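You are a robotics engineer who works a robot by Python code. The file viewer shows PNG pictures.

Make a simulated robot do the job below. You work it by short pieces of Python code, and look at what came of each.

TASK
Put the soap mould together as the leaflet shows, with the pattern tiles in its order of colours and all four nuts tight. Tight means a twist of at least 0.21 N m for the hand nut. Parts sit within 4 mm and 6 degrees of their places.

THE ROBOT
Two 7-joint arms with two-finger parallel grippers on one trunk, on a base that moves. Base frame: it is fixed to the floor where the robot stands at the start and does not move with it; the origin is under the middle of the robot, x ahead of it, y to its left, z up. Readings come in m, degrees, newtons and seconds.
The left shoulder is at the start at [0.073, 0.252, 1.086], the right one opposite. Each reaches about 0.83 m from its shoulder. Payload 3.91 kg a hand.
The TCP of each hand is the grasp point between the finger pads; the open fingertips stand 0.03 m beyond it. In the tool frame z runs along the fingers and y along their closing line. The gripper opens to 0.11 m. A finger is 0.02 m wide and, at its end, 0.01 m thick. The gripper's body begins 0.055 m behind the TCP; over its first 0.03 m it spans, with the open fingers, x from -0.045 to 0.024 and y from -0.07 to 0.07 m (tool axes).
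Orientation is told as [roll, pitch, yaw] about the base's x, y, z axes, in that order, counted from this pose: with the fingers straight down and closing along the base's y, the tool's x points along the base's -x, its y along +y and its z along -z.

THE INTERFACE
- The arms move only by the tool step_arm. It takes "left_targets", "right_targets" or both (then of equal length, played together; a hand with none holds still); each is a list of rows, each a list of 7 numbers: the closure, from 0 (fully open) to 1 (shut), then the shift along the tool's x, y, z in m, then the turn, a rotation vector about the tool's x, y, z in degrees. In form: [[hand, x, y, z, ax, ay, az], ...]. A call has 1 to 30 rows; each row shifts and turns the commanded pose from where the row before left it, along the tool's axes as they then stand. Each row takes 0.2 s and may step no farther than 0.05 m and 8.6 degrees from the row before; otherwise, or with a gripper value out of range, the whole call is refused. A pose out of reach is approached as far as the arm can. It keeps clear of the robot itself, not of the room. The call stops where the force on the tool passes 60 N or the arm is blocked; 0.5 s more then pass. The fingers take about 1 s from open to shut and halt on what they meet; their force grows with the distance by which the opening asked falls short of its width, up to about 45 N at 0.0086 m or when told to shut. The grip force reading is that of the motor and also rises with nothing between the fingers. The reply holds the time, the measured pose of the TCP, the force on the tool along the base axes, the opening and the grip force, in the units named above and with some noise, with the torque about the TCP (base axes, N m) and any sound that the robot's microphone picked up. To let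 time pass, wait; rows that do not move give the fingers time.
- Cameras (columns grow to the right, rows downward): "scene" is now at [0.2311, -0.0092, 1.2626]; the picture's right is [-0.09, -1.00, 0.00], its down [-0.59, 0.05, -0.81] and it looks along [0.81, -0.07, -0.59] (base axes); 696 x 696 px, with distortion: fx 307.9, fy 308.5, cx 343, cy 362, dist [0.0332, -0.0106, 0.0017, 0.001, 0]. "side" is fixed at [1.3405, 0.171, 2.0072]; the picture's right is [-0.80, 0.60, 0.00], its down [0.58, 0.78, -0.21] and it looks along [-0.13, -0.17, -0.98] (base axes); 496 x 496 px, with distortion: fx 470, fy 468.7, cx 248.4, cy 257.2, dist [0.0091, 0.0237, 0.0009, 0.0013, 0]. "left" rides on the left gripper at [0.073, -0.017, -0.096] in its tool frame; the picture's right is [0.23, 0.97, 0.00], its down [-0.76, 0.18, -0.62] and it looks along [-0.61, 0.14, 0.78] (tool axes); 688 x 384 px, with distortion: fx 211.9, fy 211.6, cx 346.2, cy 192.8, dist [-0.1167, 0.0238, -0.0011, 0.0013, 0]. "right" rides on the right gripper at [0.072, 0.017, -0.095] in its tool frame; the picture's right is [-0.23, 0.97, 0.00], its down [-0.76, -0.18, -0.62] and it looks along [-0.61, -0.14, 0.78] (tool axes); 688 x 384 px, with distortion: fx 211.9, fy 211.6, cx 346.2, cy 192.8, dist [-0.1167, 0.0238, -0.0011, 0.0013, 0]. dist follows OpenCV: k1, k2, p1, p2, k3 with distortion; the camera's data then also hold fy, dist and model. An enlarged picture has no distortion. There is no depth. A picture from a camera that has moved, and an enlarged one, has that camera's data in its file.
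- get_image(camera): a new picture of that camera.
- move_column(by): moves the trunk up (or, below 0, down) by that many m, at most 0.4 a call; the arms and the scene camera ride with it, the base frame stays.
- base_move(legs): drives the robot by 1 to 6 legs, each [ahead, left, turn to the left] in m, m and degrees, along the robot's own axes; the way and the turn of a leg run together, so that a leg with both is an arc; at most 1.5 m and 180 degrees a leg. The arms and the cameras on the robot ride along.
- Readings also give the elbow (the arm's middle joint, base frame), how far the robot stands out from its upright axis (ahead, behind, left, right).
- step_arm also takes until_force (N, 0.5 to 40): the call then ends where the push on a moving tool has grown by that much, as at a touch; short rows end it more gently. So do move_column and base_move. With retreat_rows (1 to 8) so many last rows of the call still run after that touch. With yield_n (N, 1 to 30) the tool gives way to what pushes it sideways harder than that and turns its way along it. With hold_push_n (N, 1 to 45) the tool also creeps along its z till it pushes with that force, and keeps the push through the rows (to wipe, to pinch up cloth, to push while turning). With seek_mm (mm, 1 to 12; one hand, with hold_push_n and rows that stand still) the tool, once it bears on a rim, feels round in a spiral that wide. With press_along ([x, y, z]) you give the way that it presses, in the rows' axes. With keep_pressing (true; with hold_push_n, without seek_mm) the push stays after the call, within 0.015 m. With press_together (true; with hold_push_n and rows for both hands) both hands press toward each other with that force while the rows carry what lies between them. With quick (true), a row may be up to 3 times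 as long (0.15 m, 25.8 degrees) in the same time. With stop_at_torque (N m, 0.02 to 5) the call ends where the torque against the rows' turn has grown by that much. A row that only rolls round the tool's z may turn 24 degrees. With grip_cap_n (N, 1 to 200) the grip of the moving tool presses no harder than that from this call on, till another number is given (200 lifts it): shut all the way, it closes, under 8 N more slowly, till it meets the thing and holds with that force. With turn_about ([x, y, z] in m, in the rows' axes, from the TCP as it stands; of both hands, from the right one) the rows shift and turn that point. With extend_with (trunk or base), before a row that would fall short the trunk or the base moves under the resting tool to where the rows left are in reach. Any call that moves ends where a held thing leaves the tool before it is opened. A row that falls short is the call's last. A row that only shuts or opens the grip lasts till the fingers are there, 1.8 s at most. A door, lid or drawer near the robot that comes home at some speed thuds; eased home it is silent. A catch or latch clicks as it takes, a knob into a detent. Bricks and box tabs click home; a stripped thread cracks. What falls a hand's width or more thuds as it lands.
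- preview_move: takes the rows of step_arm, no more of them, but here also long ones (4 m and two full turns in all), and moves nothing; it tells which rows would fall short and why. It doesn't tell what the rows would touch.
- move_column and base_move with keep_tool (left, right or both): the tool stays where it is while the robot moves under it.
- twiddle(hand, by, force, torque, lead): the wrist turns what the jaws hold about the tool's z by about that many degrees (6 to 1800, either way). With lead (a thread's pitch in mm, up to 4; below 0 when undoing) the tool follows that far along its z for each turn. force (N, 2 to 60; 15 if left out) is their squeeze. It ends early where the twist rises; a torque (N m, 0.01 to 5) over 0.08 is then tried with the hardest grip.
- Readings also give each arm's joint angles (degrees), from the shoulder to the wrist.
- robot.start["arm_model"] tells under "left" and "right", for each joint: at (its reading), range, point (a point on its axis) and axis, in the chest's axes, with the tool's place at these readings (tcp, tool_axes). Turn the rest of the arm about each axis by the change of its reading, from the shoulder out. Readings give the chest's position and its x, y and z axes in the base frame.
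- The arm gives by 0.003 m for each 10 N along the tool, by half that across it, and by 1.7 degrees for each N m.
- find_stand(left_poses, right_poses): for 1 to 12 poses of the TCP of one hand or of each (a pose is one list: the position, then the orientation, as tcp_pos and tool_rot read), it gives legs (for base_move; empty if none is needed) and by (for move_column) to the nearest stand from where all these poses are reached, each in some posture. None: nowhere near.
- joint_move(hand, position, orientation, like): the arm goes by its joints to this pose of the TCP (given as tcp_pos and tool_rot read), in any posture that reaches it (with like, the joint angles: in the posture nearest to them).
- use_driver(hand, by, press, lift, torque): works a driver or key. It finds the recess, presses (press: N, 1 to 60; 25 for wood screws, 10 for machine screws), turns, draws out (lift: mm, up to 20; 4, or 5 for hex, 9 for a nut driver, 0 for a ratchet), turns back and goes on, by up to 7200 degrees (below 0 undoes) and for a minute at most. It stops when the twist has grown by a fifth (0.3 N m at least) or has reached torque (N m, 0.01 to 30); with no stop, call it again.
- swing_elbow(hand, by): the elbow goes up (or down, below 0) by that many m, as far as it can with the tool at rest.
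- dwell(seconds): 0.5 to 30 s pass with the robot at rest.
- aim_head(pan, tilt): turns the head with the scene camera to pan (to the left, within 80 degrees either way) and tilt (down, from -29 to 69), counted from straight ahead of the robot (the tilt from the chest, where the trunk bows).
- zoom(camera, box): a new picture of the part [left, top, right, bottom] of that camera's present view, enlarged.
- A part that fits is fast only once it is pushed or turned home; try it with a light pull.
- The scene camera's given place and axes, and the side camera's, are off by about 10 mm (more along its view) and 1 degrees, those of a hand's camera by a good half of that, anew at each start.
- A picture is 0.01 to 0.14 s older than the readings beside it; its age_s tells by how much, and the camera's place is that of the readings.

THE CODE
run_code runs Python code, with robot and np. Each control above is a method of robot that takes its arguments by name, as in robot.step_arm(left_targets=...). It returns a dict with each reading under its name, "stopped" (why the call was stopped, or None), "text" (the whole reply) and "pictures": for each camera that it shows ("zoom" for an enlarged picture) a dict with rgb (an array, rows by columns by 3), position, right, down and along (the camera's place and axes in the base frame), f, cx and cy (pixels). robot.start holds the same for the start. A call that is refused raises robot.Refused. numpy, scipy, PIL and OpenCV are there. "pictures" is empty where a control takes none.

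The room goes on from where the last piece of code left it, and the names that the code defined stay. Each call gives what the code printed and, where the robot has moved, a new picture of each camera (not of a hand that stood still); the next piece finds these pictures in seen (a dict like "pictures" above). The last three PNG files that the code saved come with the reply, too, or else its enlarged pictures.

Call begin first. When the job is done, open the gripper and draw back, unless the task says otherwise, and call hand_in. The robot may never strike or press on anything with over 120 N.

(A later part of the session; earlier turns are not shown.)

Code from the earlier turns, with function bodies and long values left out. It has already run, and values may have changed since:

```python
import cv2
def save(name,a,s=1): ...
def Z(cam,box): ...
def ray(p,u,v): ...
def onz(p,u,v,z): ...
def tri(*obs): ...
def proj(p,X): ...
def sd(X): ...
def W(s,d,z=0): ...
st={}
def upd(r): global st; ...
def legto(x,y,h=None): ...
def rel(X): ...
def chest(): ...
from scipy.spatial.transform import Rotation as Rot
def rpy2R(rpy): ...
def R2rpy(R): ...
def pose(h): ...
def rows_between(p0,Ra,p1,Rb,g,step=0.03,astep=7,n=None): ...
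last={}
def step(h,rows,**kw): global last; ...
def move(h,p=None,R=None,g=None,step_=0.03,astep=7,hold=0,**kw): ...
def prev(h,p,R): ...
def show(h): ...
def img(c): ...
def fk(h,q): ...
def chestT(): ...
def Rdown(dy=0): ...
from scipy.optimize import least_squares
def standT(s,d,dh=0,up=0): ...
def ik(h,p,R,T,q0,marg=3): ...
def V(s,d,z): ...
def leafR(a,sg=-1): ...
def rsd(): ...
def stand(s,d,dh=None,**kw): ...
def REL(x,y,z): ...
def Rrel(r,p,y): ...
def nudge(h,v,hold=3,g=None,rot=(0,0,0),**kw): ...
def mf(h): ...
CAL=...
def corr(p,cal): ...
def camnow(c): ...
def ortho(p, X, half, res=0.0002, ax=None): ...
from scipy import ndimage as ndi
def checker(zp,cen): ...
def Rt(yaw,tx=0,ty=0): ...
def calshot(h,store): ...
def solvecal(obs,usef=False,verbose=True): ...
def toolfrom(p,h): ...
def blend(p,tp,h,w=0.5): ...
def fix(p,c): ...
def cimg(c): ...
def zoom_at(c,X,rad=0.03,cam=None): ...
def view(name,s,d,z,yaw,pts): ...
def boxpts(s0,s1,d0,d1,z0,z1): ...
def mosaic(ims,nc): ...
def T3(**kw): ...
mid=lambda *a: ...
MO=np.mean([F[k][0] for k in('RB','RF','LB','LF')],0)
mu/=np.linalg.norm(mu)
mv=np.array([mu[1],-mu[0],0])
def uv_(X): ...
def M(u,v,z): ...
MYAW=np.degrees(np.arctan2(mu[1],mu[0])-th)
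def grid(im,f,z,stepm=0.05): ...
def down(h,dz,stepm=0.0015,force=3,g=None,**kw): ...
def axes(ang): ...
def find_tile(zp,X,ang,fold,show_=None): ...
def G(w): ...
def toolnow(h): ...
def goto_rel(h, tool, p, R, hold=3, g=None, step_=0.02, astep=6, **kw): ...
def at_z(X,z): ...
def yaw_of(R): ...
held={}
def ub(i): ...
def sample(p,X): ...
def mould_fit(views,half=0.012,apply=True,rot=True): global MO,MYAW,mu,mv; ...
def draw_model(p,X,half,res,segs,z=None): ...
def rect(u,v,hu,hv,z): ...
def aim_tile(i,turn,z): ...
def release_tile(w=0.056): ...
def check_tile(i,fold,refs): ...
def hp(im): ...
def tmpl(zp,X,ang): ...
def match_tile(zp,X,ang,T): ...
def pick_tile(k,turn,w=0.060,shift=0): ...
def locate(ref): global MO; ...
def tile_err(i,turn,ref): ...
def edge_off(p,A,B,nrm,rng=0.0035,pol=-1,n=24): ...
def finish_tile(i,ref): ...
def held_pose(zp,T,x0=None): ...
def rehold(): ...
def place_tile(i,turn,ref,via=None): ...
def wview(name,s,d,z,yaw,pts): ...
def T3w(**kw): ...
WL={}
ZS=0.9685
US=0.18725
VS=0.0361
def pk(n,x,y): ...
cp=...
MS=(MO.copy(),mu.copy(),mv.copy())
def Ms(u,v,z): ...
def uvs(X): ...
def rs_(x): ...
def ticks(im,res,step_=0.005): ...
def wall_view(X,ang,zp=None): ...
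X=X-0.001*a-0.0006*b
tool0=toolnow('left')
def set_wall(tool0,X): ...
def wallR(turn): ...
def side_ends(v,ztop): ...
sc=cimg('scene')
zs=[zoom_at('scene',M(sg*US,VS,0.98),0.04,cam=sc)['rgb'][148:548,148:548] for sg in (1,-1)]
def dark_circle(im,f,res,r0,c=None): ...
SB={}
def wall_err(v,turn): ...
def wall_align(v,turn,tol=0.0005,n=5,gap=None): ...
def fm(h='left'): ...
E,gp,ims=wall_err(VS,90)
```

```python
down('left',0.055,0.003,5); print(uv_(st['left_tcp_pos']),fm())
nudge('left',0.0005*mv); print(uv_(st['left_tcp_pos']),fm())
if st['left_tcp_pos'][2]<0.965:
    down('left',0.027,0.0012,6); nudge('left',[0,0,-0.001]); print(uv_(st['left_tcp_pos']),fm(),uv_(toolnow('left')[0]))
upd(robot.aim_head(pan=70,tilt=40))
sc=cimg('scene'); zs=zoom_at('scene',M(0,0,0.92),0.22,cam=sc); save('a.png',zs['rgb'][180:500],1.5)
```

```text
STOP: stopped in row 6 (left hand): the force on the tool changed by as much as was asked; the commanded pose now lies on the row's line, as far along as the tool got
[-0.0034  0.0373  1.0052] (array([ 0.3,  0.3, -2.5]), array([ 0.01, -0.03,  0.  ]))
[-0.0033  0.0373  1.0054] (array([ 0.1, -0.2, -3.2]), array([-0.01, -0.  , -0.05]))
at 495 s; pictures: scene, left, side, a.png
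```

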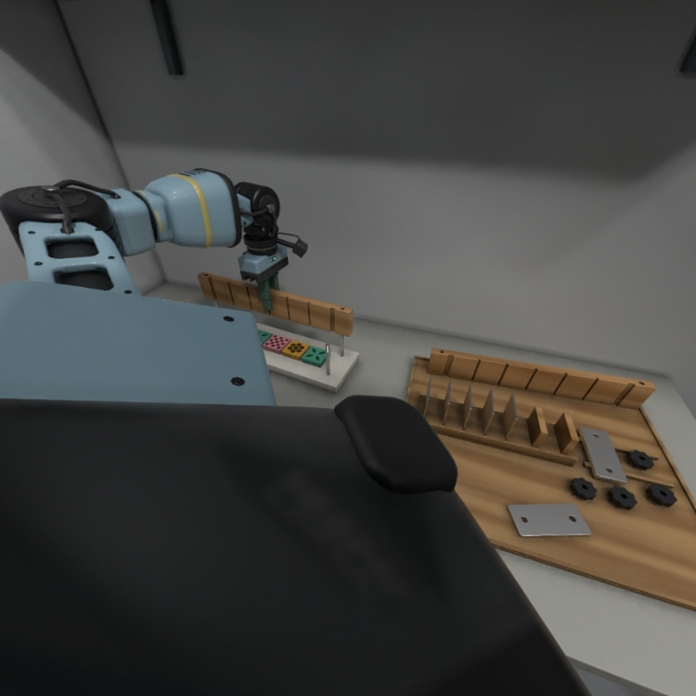

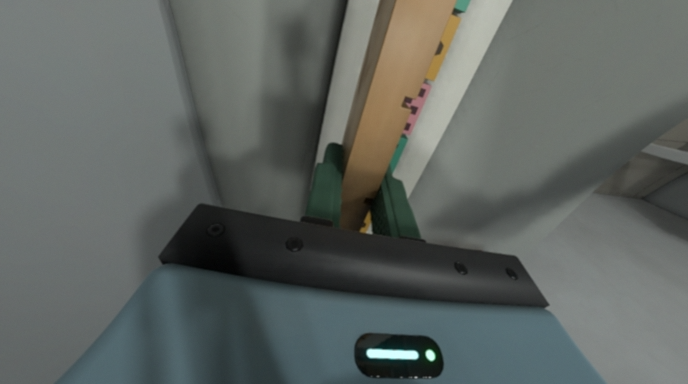

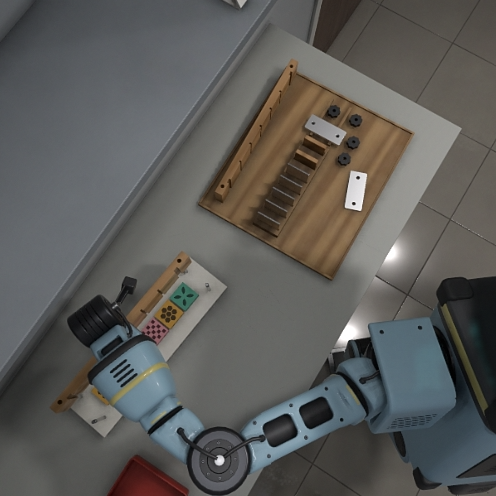

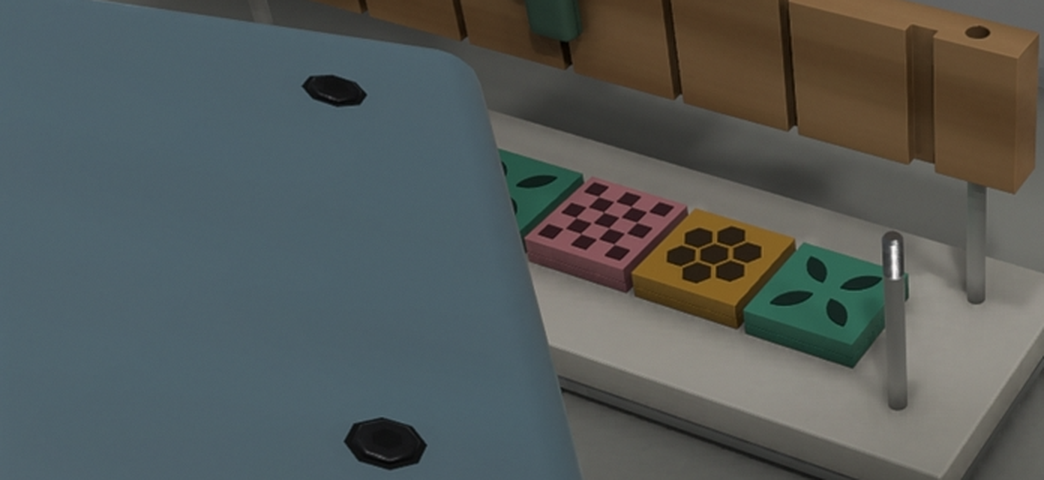

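```python
E,gp,_=wall_err(VS,90)
for i in range(4):
    nudge('left',[0,0,-0.001]); F,Mo=fm(); print(uv_(st['left_tcp_pos']),F,Mo)
    if F[2]>0 or np.abs(Mo).max()>0.3: break
E,gp,_=wall_err(VS,90)
```

```text
L,R err mm [[0.28, -0.36], [0.21, 0.24]] gap -15.2 pitch -0.32 roll 0.2 r 4.7
[-0.0024  0.0374  1.0041] [ 0.3 -0.5 -2.7] [ 0.01 -0.12 -0.06]
[-0.0026  0.0375  1.0038] [ 0.7 -0.1 -1.2] [ 0.01 -0.39 -0.05]
L,R err mm [[-0.13, 0.07], [-0.14, 0.21]] gap -16.4 pitch -0.66 roll 0.02 r 4.7
at 497 s; pictures: scene, side, 611_zoom.png, 615_zoom.png, 616_zoom.png
```

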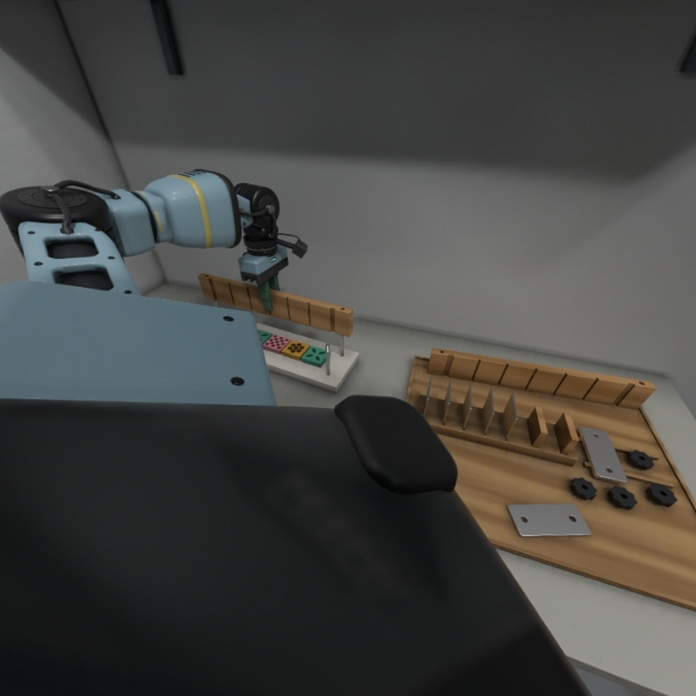

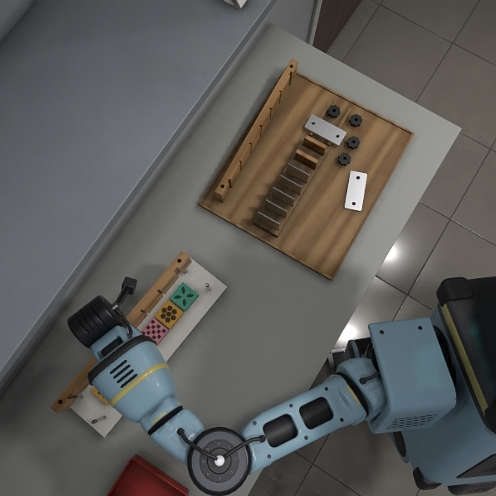

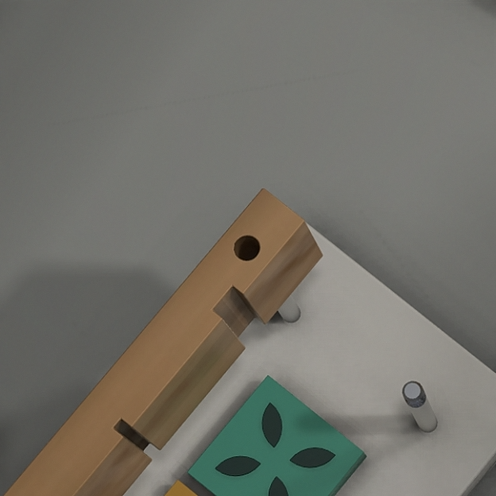

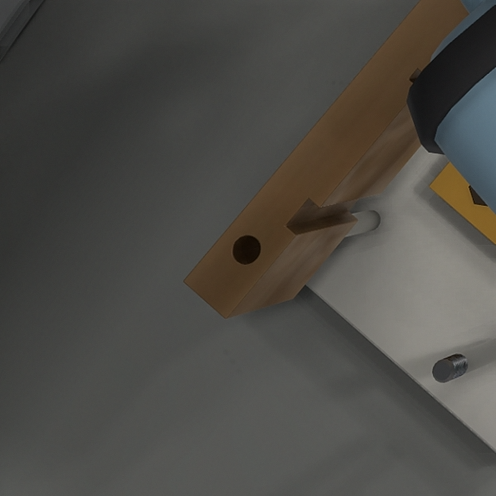

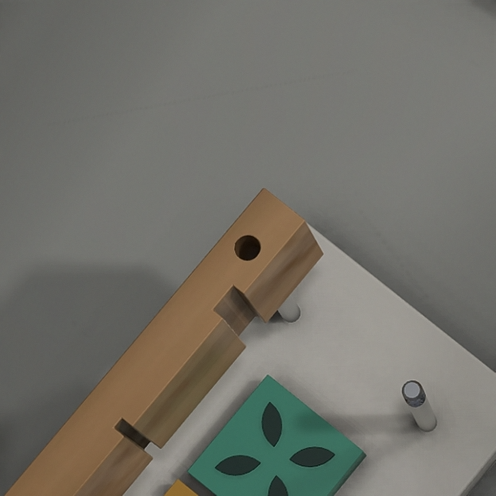

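```python
for i in range(3):
    nudge('left',-0.0003*mv,rot=(0,0,-0.15)); F,Mo=fm(); print(uv_(st['left_tcp_pos']),F,Mo)
    if abs(Mo[1])<0.15: break
E,gp,_=wall_err(VS,90); save('a.png',mosaic(_,2),0.5)
```

```text
[-0.0027  0.0374  1.0038] [ 0.2  0.  -0.7] [ 0.01 -0.43 -0.03]
[-0.003   0.0368  1.0039] [ 0.8 -0.3 -0.6] [ 0.03 -0.46 -0.03]
[-0.0039  0.0354  1.0027] [ 0.3  0.4 -2.6] [-0.06  0.04  0.16]
L,R err mm [[0.36, 0.62], [0.07, -1.25]] gap -17.8 pitch -0.16 roll 0.07 r 4.69
at 500 s; pictures: scene, side, a.png
```

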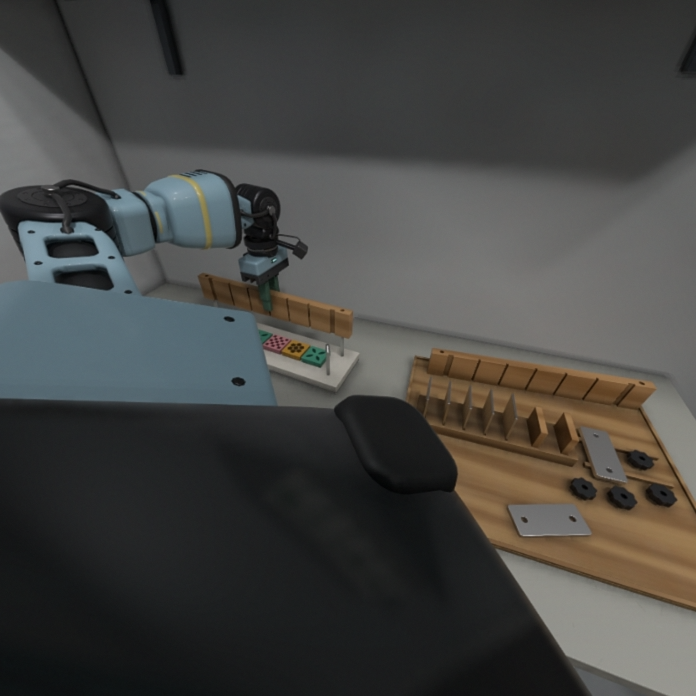

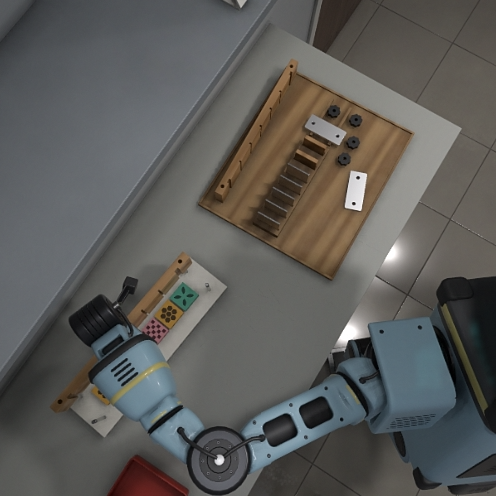

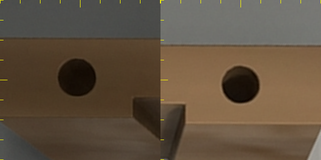

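```python
nudge('left',0.0005*mv+[0,0,-0.002],rot=(0,0,0.2)); print(uv_(st['left_tcp_pos']),fm())
down('left',0.04,0.002,5); print(uv_(st['left_tcp_pos']),fm())
if st['left_tcp_pos'][2]<0.965:
    nudge('left',0.0005*mv); down('left',0.027,0.0012,6); nudge('left',[0,0,-0.001]); print(uv_(st['left_tcp_pos']),fm(),uv_(toolnow('left')[0]))
upd(robot.aim_head(pan=55,tilt=40))
```

```text
[-0.0026  0.0357  0.9998] (array([ 0.2,  0.1, -3.6]), array([ 0.03, -0.06,  0.02]))
[-0.003   0.0361  0.9602] (array([ 0.7,  0.7, -2.9]), array([ 0.01, -0.02,  0.06]))
STOP: stopped in row 22 (left hand): the force on the tool changed by as much as was asked; the commanded pose now lies on the row's line, as far along as the tool got
[-0.0027  0.0359  0.9397] (array([-0.3, -0.2, -0.2]), array([-0.02,  0.01,  0.04])) [-0.0024  0.0363  0.9388]
at 513 s; pictures: scene, left, side
```

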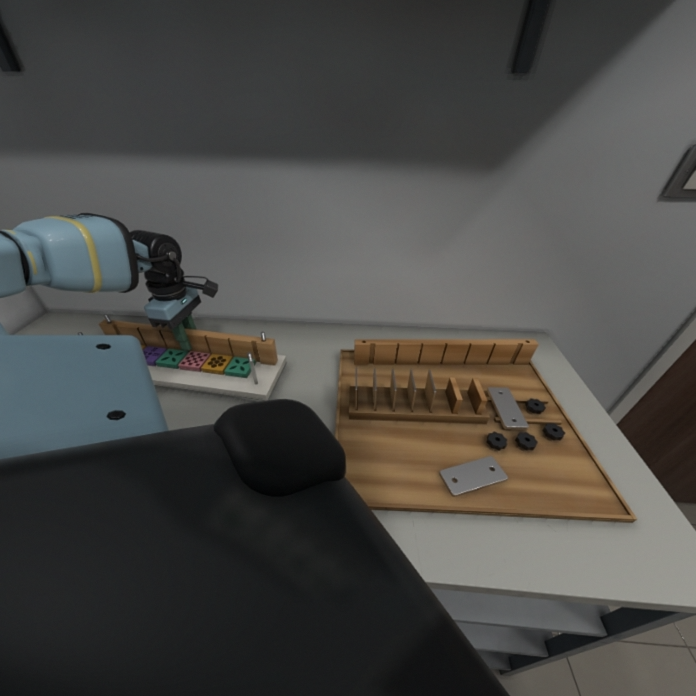

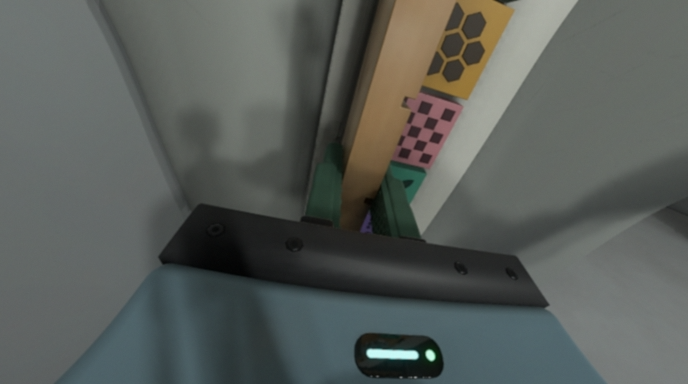

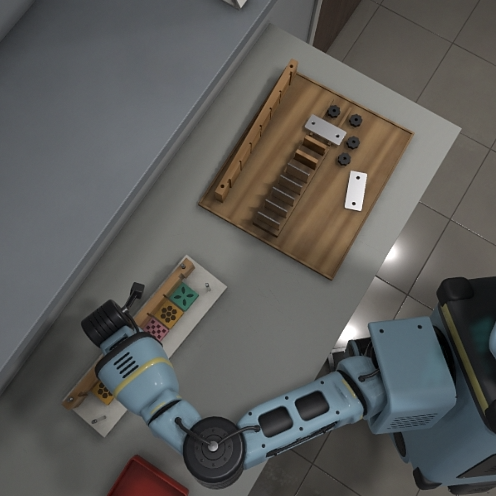

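```python
step('left',[[G(0.032),0,0,0,0,0,0]]*3); move('left',at_z(pose('left')[0],1.04),step_=0.02)
move('left',W(0.6,0.33,1.04),Rdown(92),g=G(0.07),step_=0.04)
stand(0.36,-0.315); upd(robot.aim_head(pan=45,tilt=42))
X,ang=WL['b']; X=at_z(X,0.928); R=Rdown(90+ang)
move('left',at_z(X,1.03),R); move('left',at_z(X,0.975),R,hold=3)
zp,im=wall_view(X,ang); save('a.png',im); show('left')
```

```text
stand [  0.3579  -0.3131 -49.9405] None t 2.1
left sdz [0.3125 0.4318 0.9728] rot [0.1, 0.0, 25.5] F [-0.1, -0.5, -0.3] M [0.0, 0.0, 0.0] open 0.0698 gf 0.1 elb [0.5469 0.2395 1.1114] q [86.7, 64.4, -50.7, 76.0, -104.8, 101.3, -28.0]
at 524 s; pictures: scene, right, left, side, a.png
```

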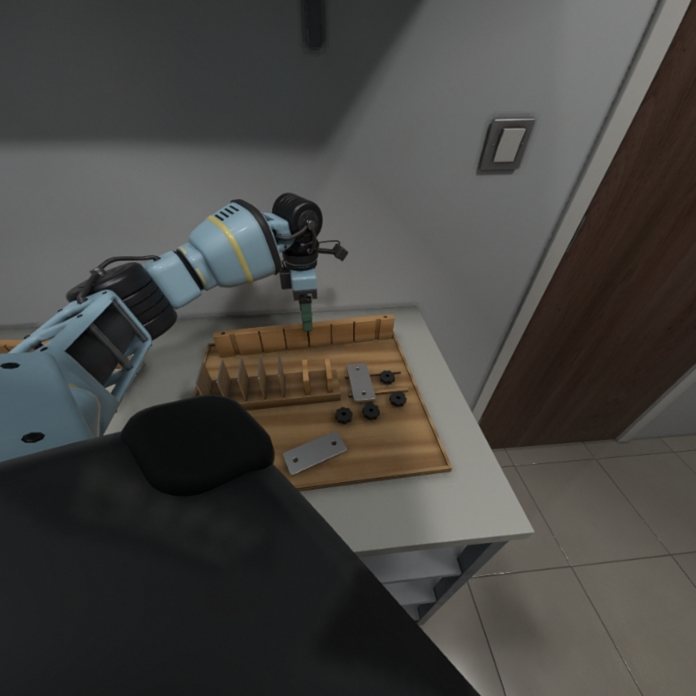

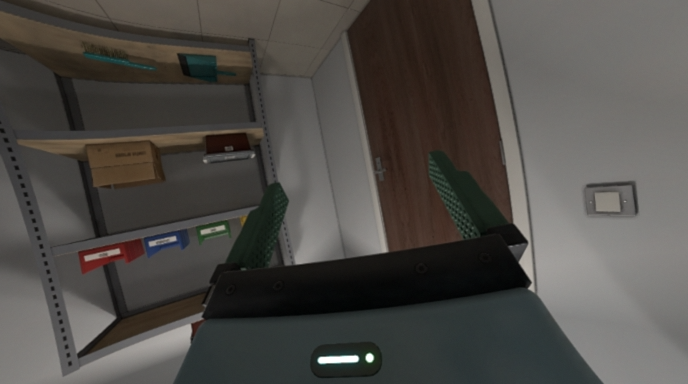

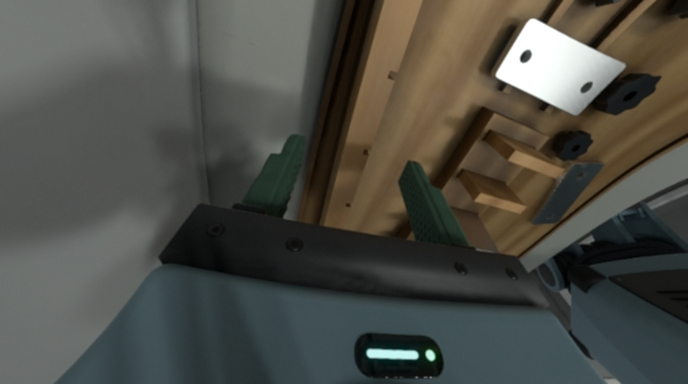

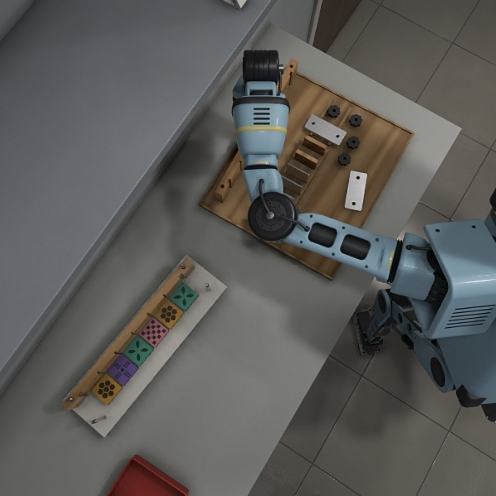

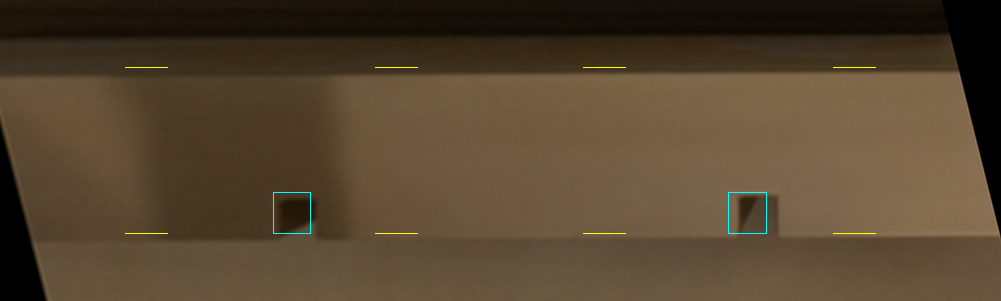

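```python
a,b=axes(ang); X=X-0.001*a-0.0007*b; R=Rdown(90+ang+0.15)
goto_rel('left',zp['tool'],at_z(X,0.965),R,g=G(0.036))
goto_rel('left',toolnow('left'),at_z(X,0.92),R,step_=0.005,hold=1,until_force=4)
assert not st['stopped']
step('left',[[1,0,0,0,0,0,0]]*3,grip_cap_n=200); show('left')
tool0=toolnow('left'); set_wall(tool0,X)
nudge('left',[0,0,0.006]); move('left',at_z(X,1.06),step_=0.015,hold=3); print(fm())
move('left',W(0.45,0.29,1.06),Rdown(110),step_=0.02,astep=5)
stand(0.53,-0.315)
move('left',W(0.65,0.28,1.06),Rdown(180),step_=0.02,astep=5); show('left')
move('left',W(0.8,0.28,1.06),Rdown(250),step_=0.02,astep=5); show('left')
MO=MO-0.0025*mu
move('left',M(0,-VS,1.05),wallR(270),step_=0.02,astep=5); move('left',M(0,-VS,1.03),wallR(270),step_=0.01,hold=3); show('left')
E,gp,ims=wall_err(-VS,270); save('a.png',mosaic(ims,2),0.7)
```

```text
left sdz [0.3091 0.4319 0.9211] rot [-0.2, 0.3, 25.7] F [0.4, -0.3, 0.0] M [0.06, 0.05, -0.03] open 0.0197 gf 44.9 elb [0.5461 0.2347 1.0946] q [81.3, 63.7, -51.8, 75.3, -105.6, 94.4, -27.7]
{'top': np.float64(0.00620956531179695), 'tilt': np.float64(0.22834007326960498)}
STOP: stopped in row 12 (left hand): the held thing left the tool; the commanded pose is now the measured one
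(array([-0.3,  0.3,  0.2]), array([ 0.02, -0.  , -0.02]))
stand [  0.5328  -0.3152 -49.8405] None t 1.9
left sdz [0.6499 0.2792 1.0593] rot [0.0, 0.1, 109.8] F [-0.3, -0.3, 0.6] M [0.04, -0.02, 0.02] open 0.0001 gf 34.6 elb [0.9108 0.117  1.2181] q [88.5, 108.2, -56.2, 119.5, -78.6, 94.7, 64.2]
left sdz [0.7998 0.2823 1.0595] rot [-0.1, -0.2, 179.5] F [-0.4, -0.3, 1.0] M [-0.02, 0.03, -0.02] open 0.0001 gf 34.6 elb [0.9587 0.0163 1.2572] q [88.9, 129.0, -67.5, 112.4, -74.6, 87.0, 105.8]
left sdz [0.907  0.3123 1.0312] rot [0.1, -0.1, -164.8] F [-0.5, -0.9, 1.1] M [0.0, 0.0, 0.0] open 0.0001 gf 34.4 elb [0.9619 0.01   1.2502] q [90.3, 130.1, -77.4, 95.0, -75.6, 83.2, 101.2]
L,R err mm [[-7.76, -1.23], [5.52, -12.45]] gap 8.3 pitch -0.27 roll -0.11 r 4.56
at 545 s; pictures: scene, right, left, side, a.png
```

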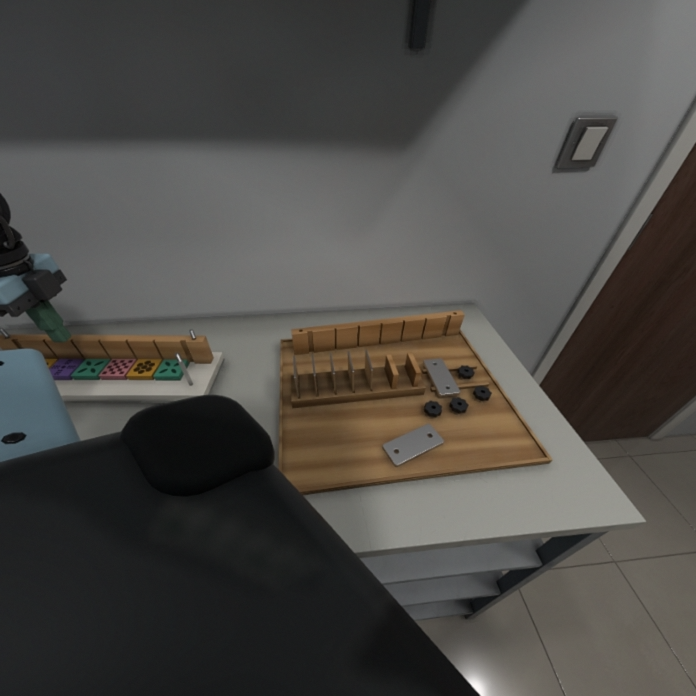

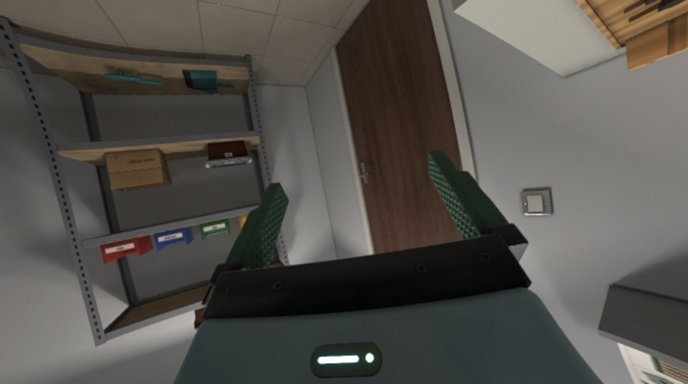

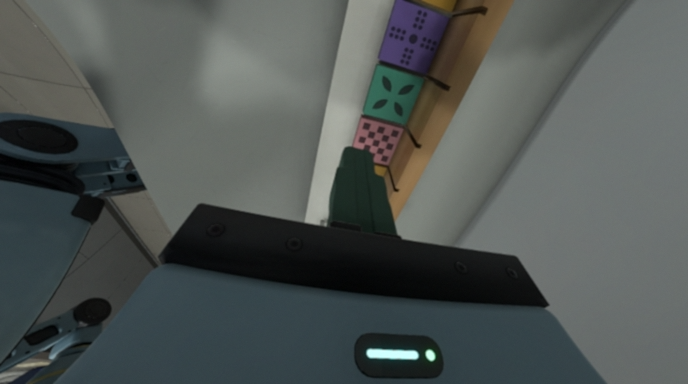

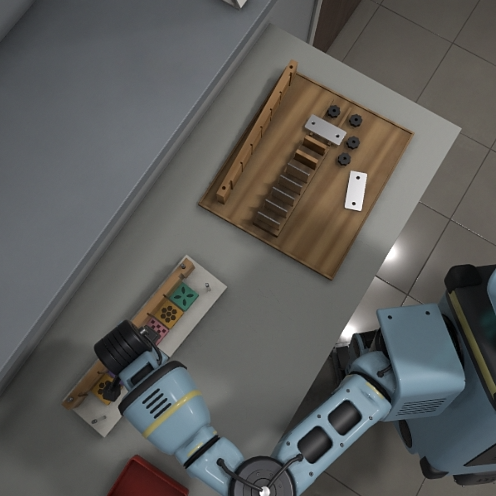

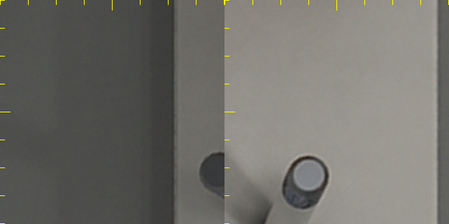

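```python
LOG=[]
def upd(r):
    global st
    st={k:v for k,v in r.items() if k not in('pictures',)}
    extra=[l for l in r.get('text','').split('\n') if any(w in l.lower() for w in('sound','thud','click','crack','hear'))]
    if extra: print('HEARD',extra)
    LOG.append(r.get('text',''))
    if r.get('stopped') and 'left the tool' in r['stopped']: raise RuntimeError(r['stopped'])
    return r
print(last['text'][-400:])
move('left',at_z(pose('left')[0],1.06),g=G(0.07))
move('left',W(0.7,0.28,1.06),Rdown(180),step_=0.04); move('left',W(0.5,0.33,1.05),Rdown(95),step_=0.04)
stand(0.36,-0.315)
def side_hole(X,r0=0.0047,half=0.02):
    zp=zoom_at('side',X,0.03); im,f=ortho(zp,X,half,0.000125); return dark_circle(im,f,0.000125,r0)[0]
move('left',W(0.31,0.43,1.0),Rdown(96),hold=3)
X,ang=WL['b']; X=at_z(X,0.928); zp,im=wall_view(X,ang); save('a.png',im)
sc=cimg('scene'); zs=zoom_at('scene',W(0.31,0.42,0.9),0.24,cam=sc); save('b.png',zs['rgb'][200:480],1.4)
```

```text
w: [0.4695, 0.5226, 0.9167]
left joints allow a turn about the tool's z of: [270.0, -70.0]
trunk travel left (down, up): [-0.429, 0.085]
robot x, y, heading: [0.9277, 0.5013, -120.3]
stands out: [0.497, 0.28, 0.782, 0.477]
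chest position: [0.9075, 0.469, 1.1763]
chest axes: [[-0.4619, -0.7915, -0.4002], [0.8637, -0.504, 0.0], [-0.2017, -0.3457, 0.9164]]
head pan, tilt: [45.0, 41.9]
stops so far: 1
stand [  0.3597  -0.3181 -49.7405] None t 1.9
at 556 s; pictures: scene, right, left, side, a.png, b.png
```

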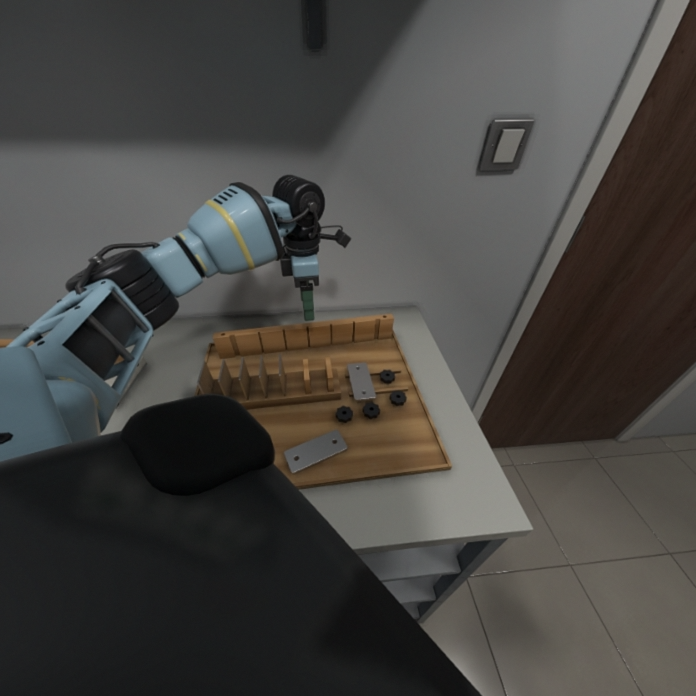

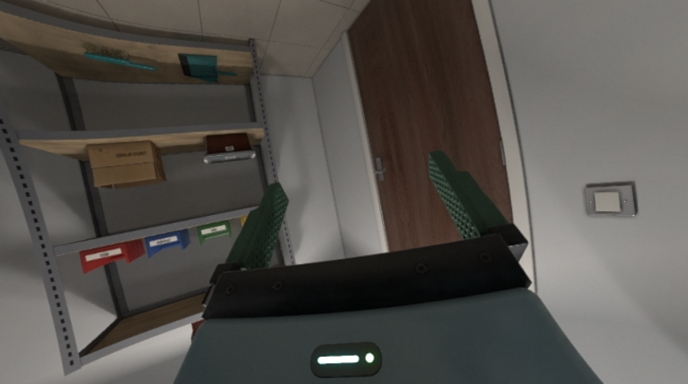

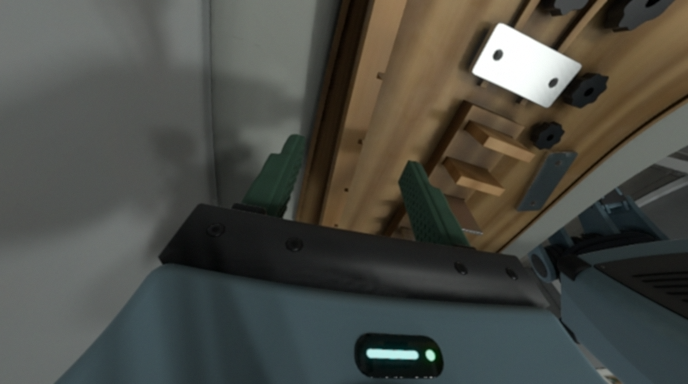

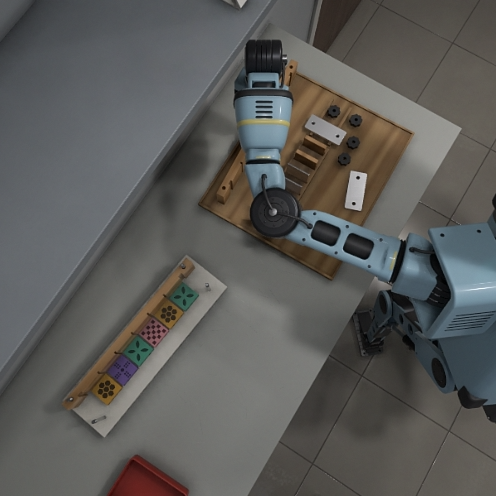

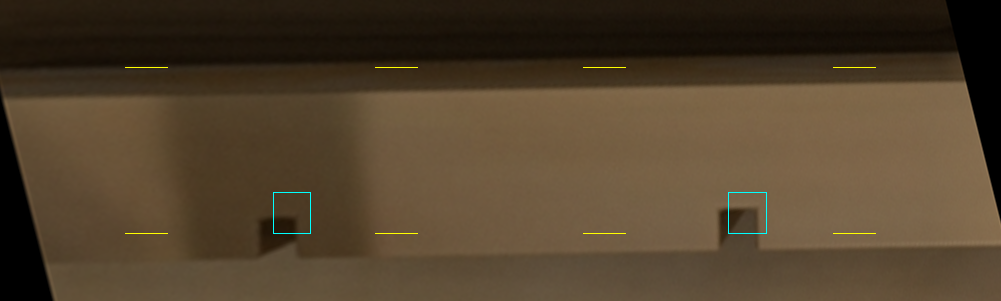

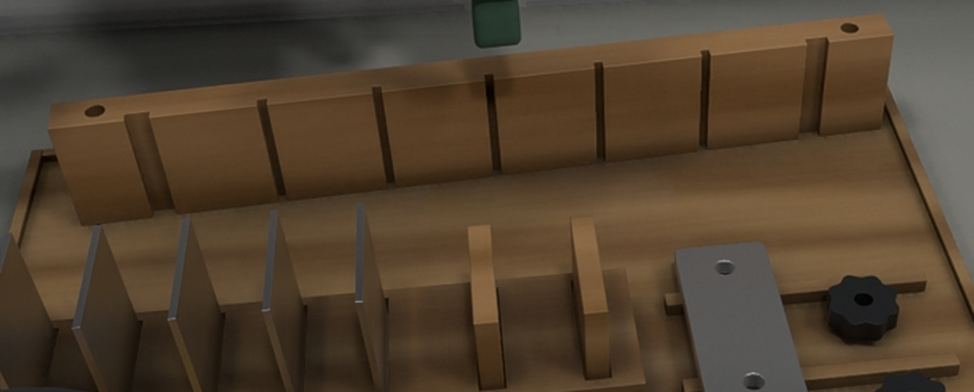

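```python
a,b=axes(ang); X=X+0.0015*a-0.0032*b; ang+=1.05; WL['b']=(X,ang); R=Rdown(90+ang)
goto_rel('left',zp['tool'],at_z(X,0.965),R,g=G(0.04))
zp,im=wall_view(X,ang); ims=[im]
goto_rel('left',zp['tool'],at_z(X,0.9155),R,step_=0.005,hold=1,until_force=4)
assert not st['stopped']
step('left',[[1,0,0,0,0,0,0]]*3,grip_cap_n=200); step('left',[[1,0,0,0,0,0,0]]*3); show('left')
tool0=toolnow('left'); set_wall(tool0,X)
def hv():
    pp,R=pose('left'); return Z('left',[300,60,460,150])['rgb']
i0=hv()
for dz in [0.004,0,0,0.006,0,0.01,0]:
    nudge('left',[0,0,dz],hold=4); i1=hv(); print(st['clock'],round(st['left_tcp_pos'][2],4),fm(),st['left_opening'],st['left_grasp_force'],np.abs(i1.astype(int)-i0).mean().round(1))
save('a.png',mosaic([i0,i1],2),0.7); save('b.png',ims[0],0.7)
```

```text
left sdz [0.3118 0.4271 0.9157] rot [0.3, 0.0, 26.5] F [-2.3, 1.0, 0.3] M [0.02, 0.07, -0.02] open 0.0197 gf 45.0 elb [0.551  0.2369 1.1006] q [83.2, 64.5, -56.4, 74.5, -103.4, 92.3, -27.2]
{'top': np.float64(0.0121321770473799), 'tilt': np.float64(-0.0020055484685113133)}
562.1 0.9195 (array([ 0.1, -0.2, -3.3]), array([-0.  ,  0.01, -0.02])) 0.0197 44.9 2.9
563.2 0.9192 (array([ 0. , -0.2, -3.4]), array([-0.03, -0.02, -0.03])) 0.0197 45.0 4.9
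564.3 0.9192 (array([-0.1,  0.2, -3.7]), array([ 0.02, -0.01,  0.  ])) 0.0197 45.5 2.7
565.4 0.9251 (array([-0.3, -0.1, -3.2]), array([0.  , 0.03, 0.02])) 0.0197 44.6 3.7
566.5 0.925 (array([ 0. , -0.1, -3.6]), array([-0.04, -0.02, -0.01])) 0.0197 44.8 4.0
567.6 0.9357 (array([-0.1,  0. , -3.4]), array([ 0.  ,  0.03, -0.03])) 0.0197 45.1 6.1
568.7 0.9355 (array([ 0.2,  0.2, -3.5]), array([-0.02, -0.01,  0.  ])) 0.0197 45.2 5.0
at 569 s; pictures: scene, left, side, a.png, b.png
```

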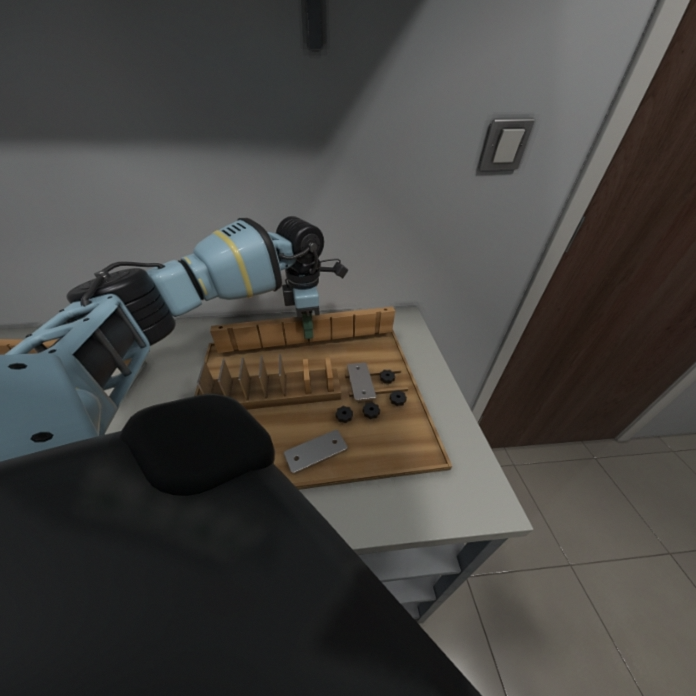

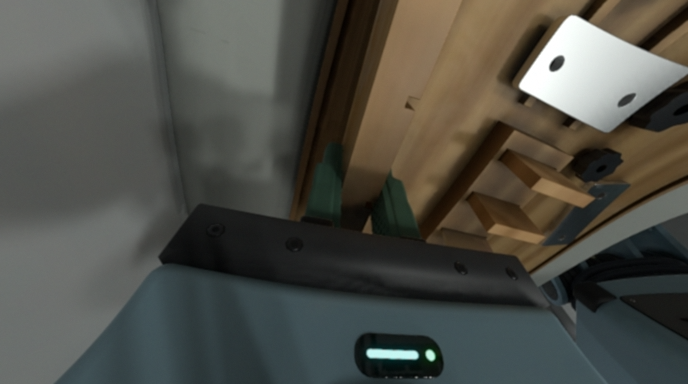

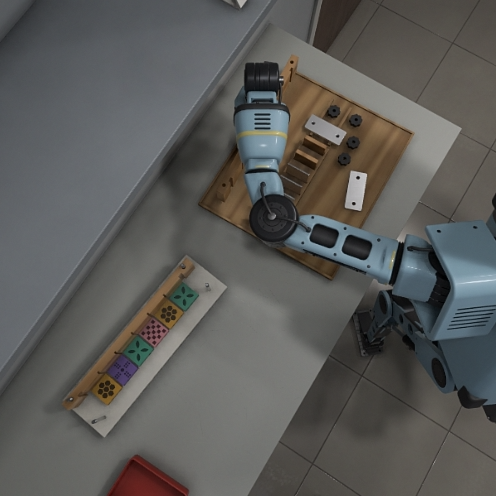

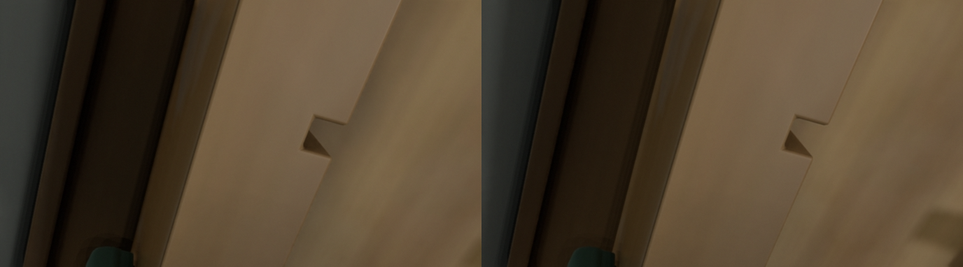

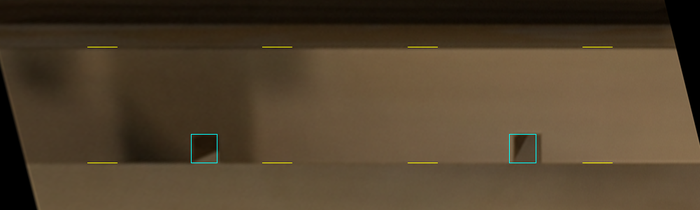

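```python
def slip(i0,i1,box=(420,150,510,240)):
    x0,y0,x1,y1=box; g=lambda a: cv2.Laplacian(cv2.GaussianBlur(a.astype(np.float32).sum(2),(0,0),2),cv2.CV_32F)
    r=cv2.matchTemplate(g(i1),g(i0)[y0:y1,x0:x1],cv2.TM_CCOEFF_NORMED); j,i=np.unravel_index(np.argmax(r),r.shape); return int(i-x0),int(j-y0),round(float(r.max()),2)
for z_ in [0.955,0.975,1.0,1.03,1.06]:
    move('left',at_z(X,z_),step_=0.006,hold=3); s_=slip(i0,hv()); print(z_,fm()[0],s_)
    if abs(s_[0])+abs(s_[1])>8 and s_[2]>0.5: break
```

```text
0.955 [ 0.1 -0.  -3.2] (-1, -1, 0.88)
0.975 [-0.1 -0.3 -3. ] (-1, -1, 0.89)
1.0 [-0.   0.1 -3.3] (0, 0, 0.93)
1.03 [-0.3 -0.2 -3.2] (0, 0, 0.94)
1.06 [ 0.1 -0.1 -3.1] (0, 0, 0.93)
at 577 s; pictures: scene, left, side, 695_zoom.png, 697_zoom.png, 699_zoom.png
```

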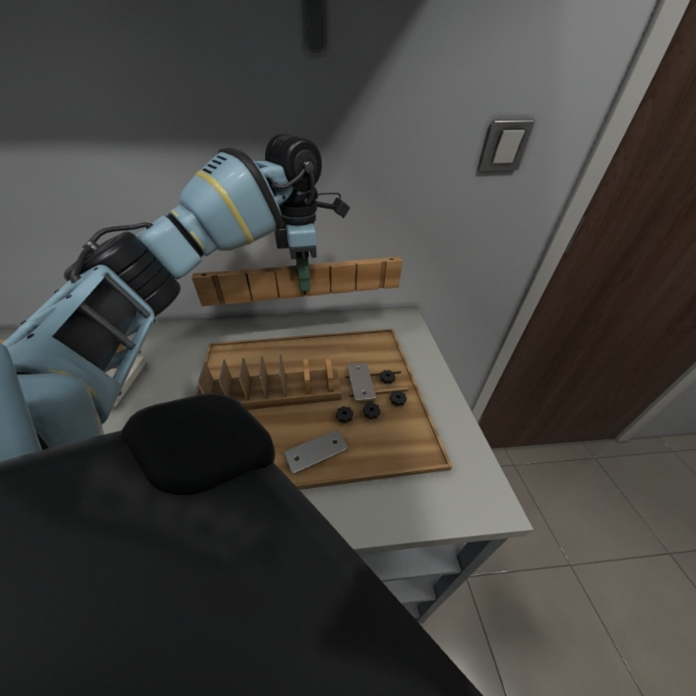

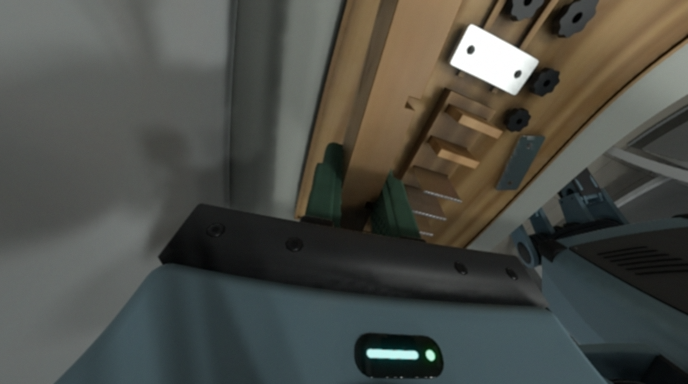

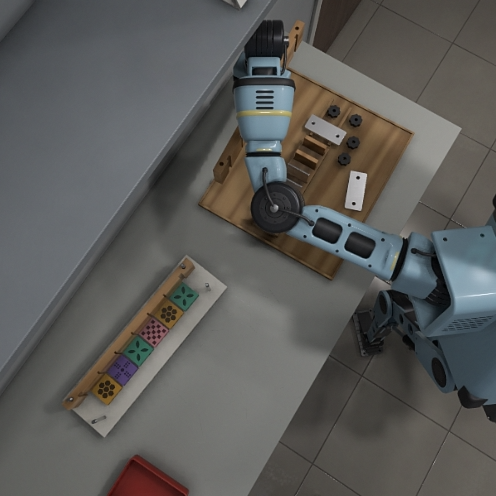

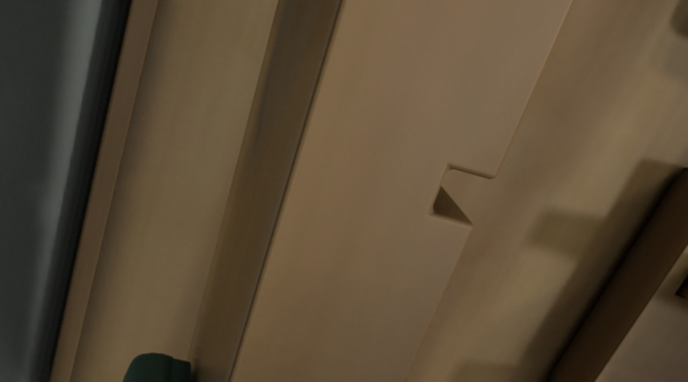

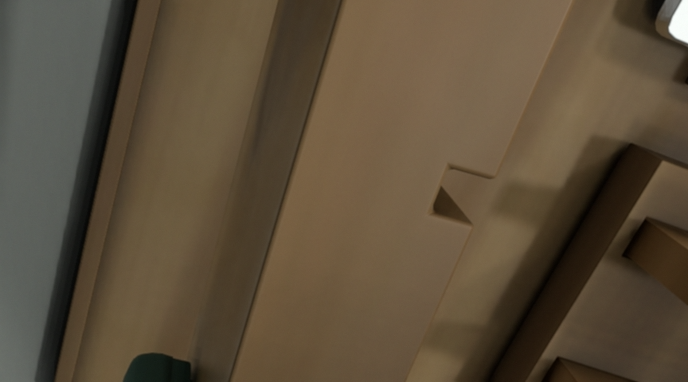

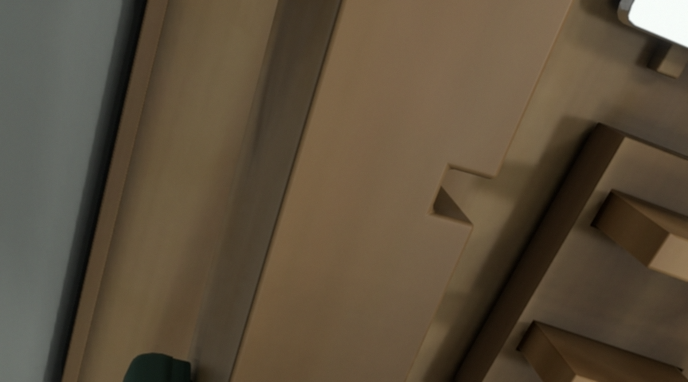

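```python
def blank(): save('z.png',np.zeros((8,8,3),np.uint8))
def chk():
    s_=slip(i0,hv()); print('slip',s_,st['left_opening'])
    assert st['left_opening']>0.015 and not(abs(s_[0])+abs(s_[1])>8 and s_[2]>0.6)
move('left',W(0.45,0.29,1.05),Rdown(110),step_=0.015,astep=4); chk()
stand(0.53,-0.315); chk()
move('left',W(0.65,0.28,1.05),Rdown(180),step_=0.015,astep=4); chk()
move('left',W(0.8,0.28,1.05),Rdown(250),step_=0.015,astep=4); chk()
move('left',M(0,-VS,1.045),wallR(270),step_=0.015,astep=4); move('left',M(0,-VS,1.026),wallR(270),step_=0.01,hold=3); show('left'); chk()
E,gp,ims=wall_err(-VS,270); save('a.png',mosaic(ims,2),0.7)
```

```text
slip (0, -1, 0.44) 0.0197
stand [  0.5314  -0.3101 -49.8405] None t 2.0
slip (0, -1, 0.9) 0.0197
slip (-162, 25, 0.36) 0.0197
slip (-196, 142, 0.37) 0.0197
left sdz [0.9068 0.3114 1.0263] rot [-0.1, 0.0, -165.0] F [-0.6, 0.7, -4.1] M [0.0, 0.0, 0.02] open 0.0197 gf 45.4 elb [0.9559 0.0099 1.2615] q [86.8, 131.2, -78.3, 95.9, -73.5, 79.7, 100.3]
slip (-196, 141, 0.38) 0.0197
L,R err mm [[-1.4, -2.32], [-1.67, -2.33]] gap 9.7 pitch 0.05 roll 0.14 r 4.74
at 594 s; pictures: scene, right, left, side, a.png
```

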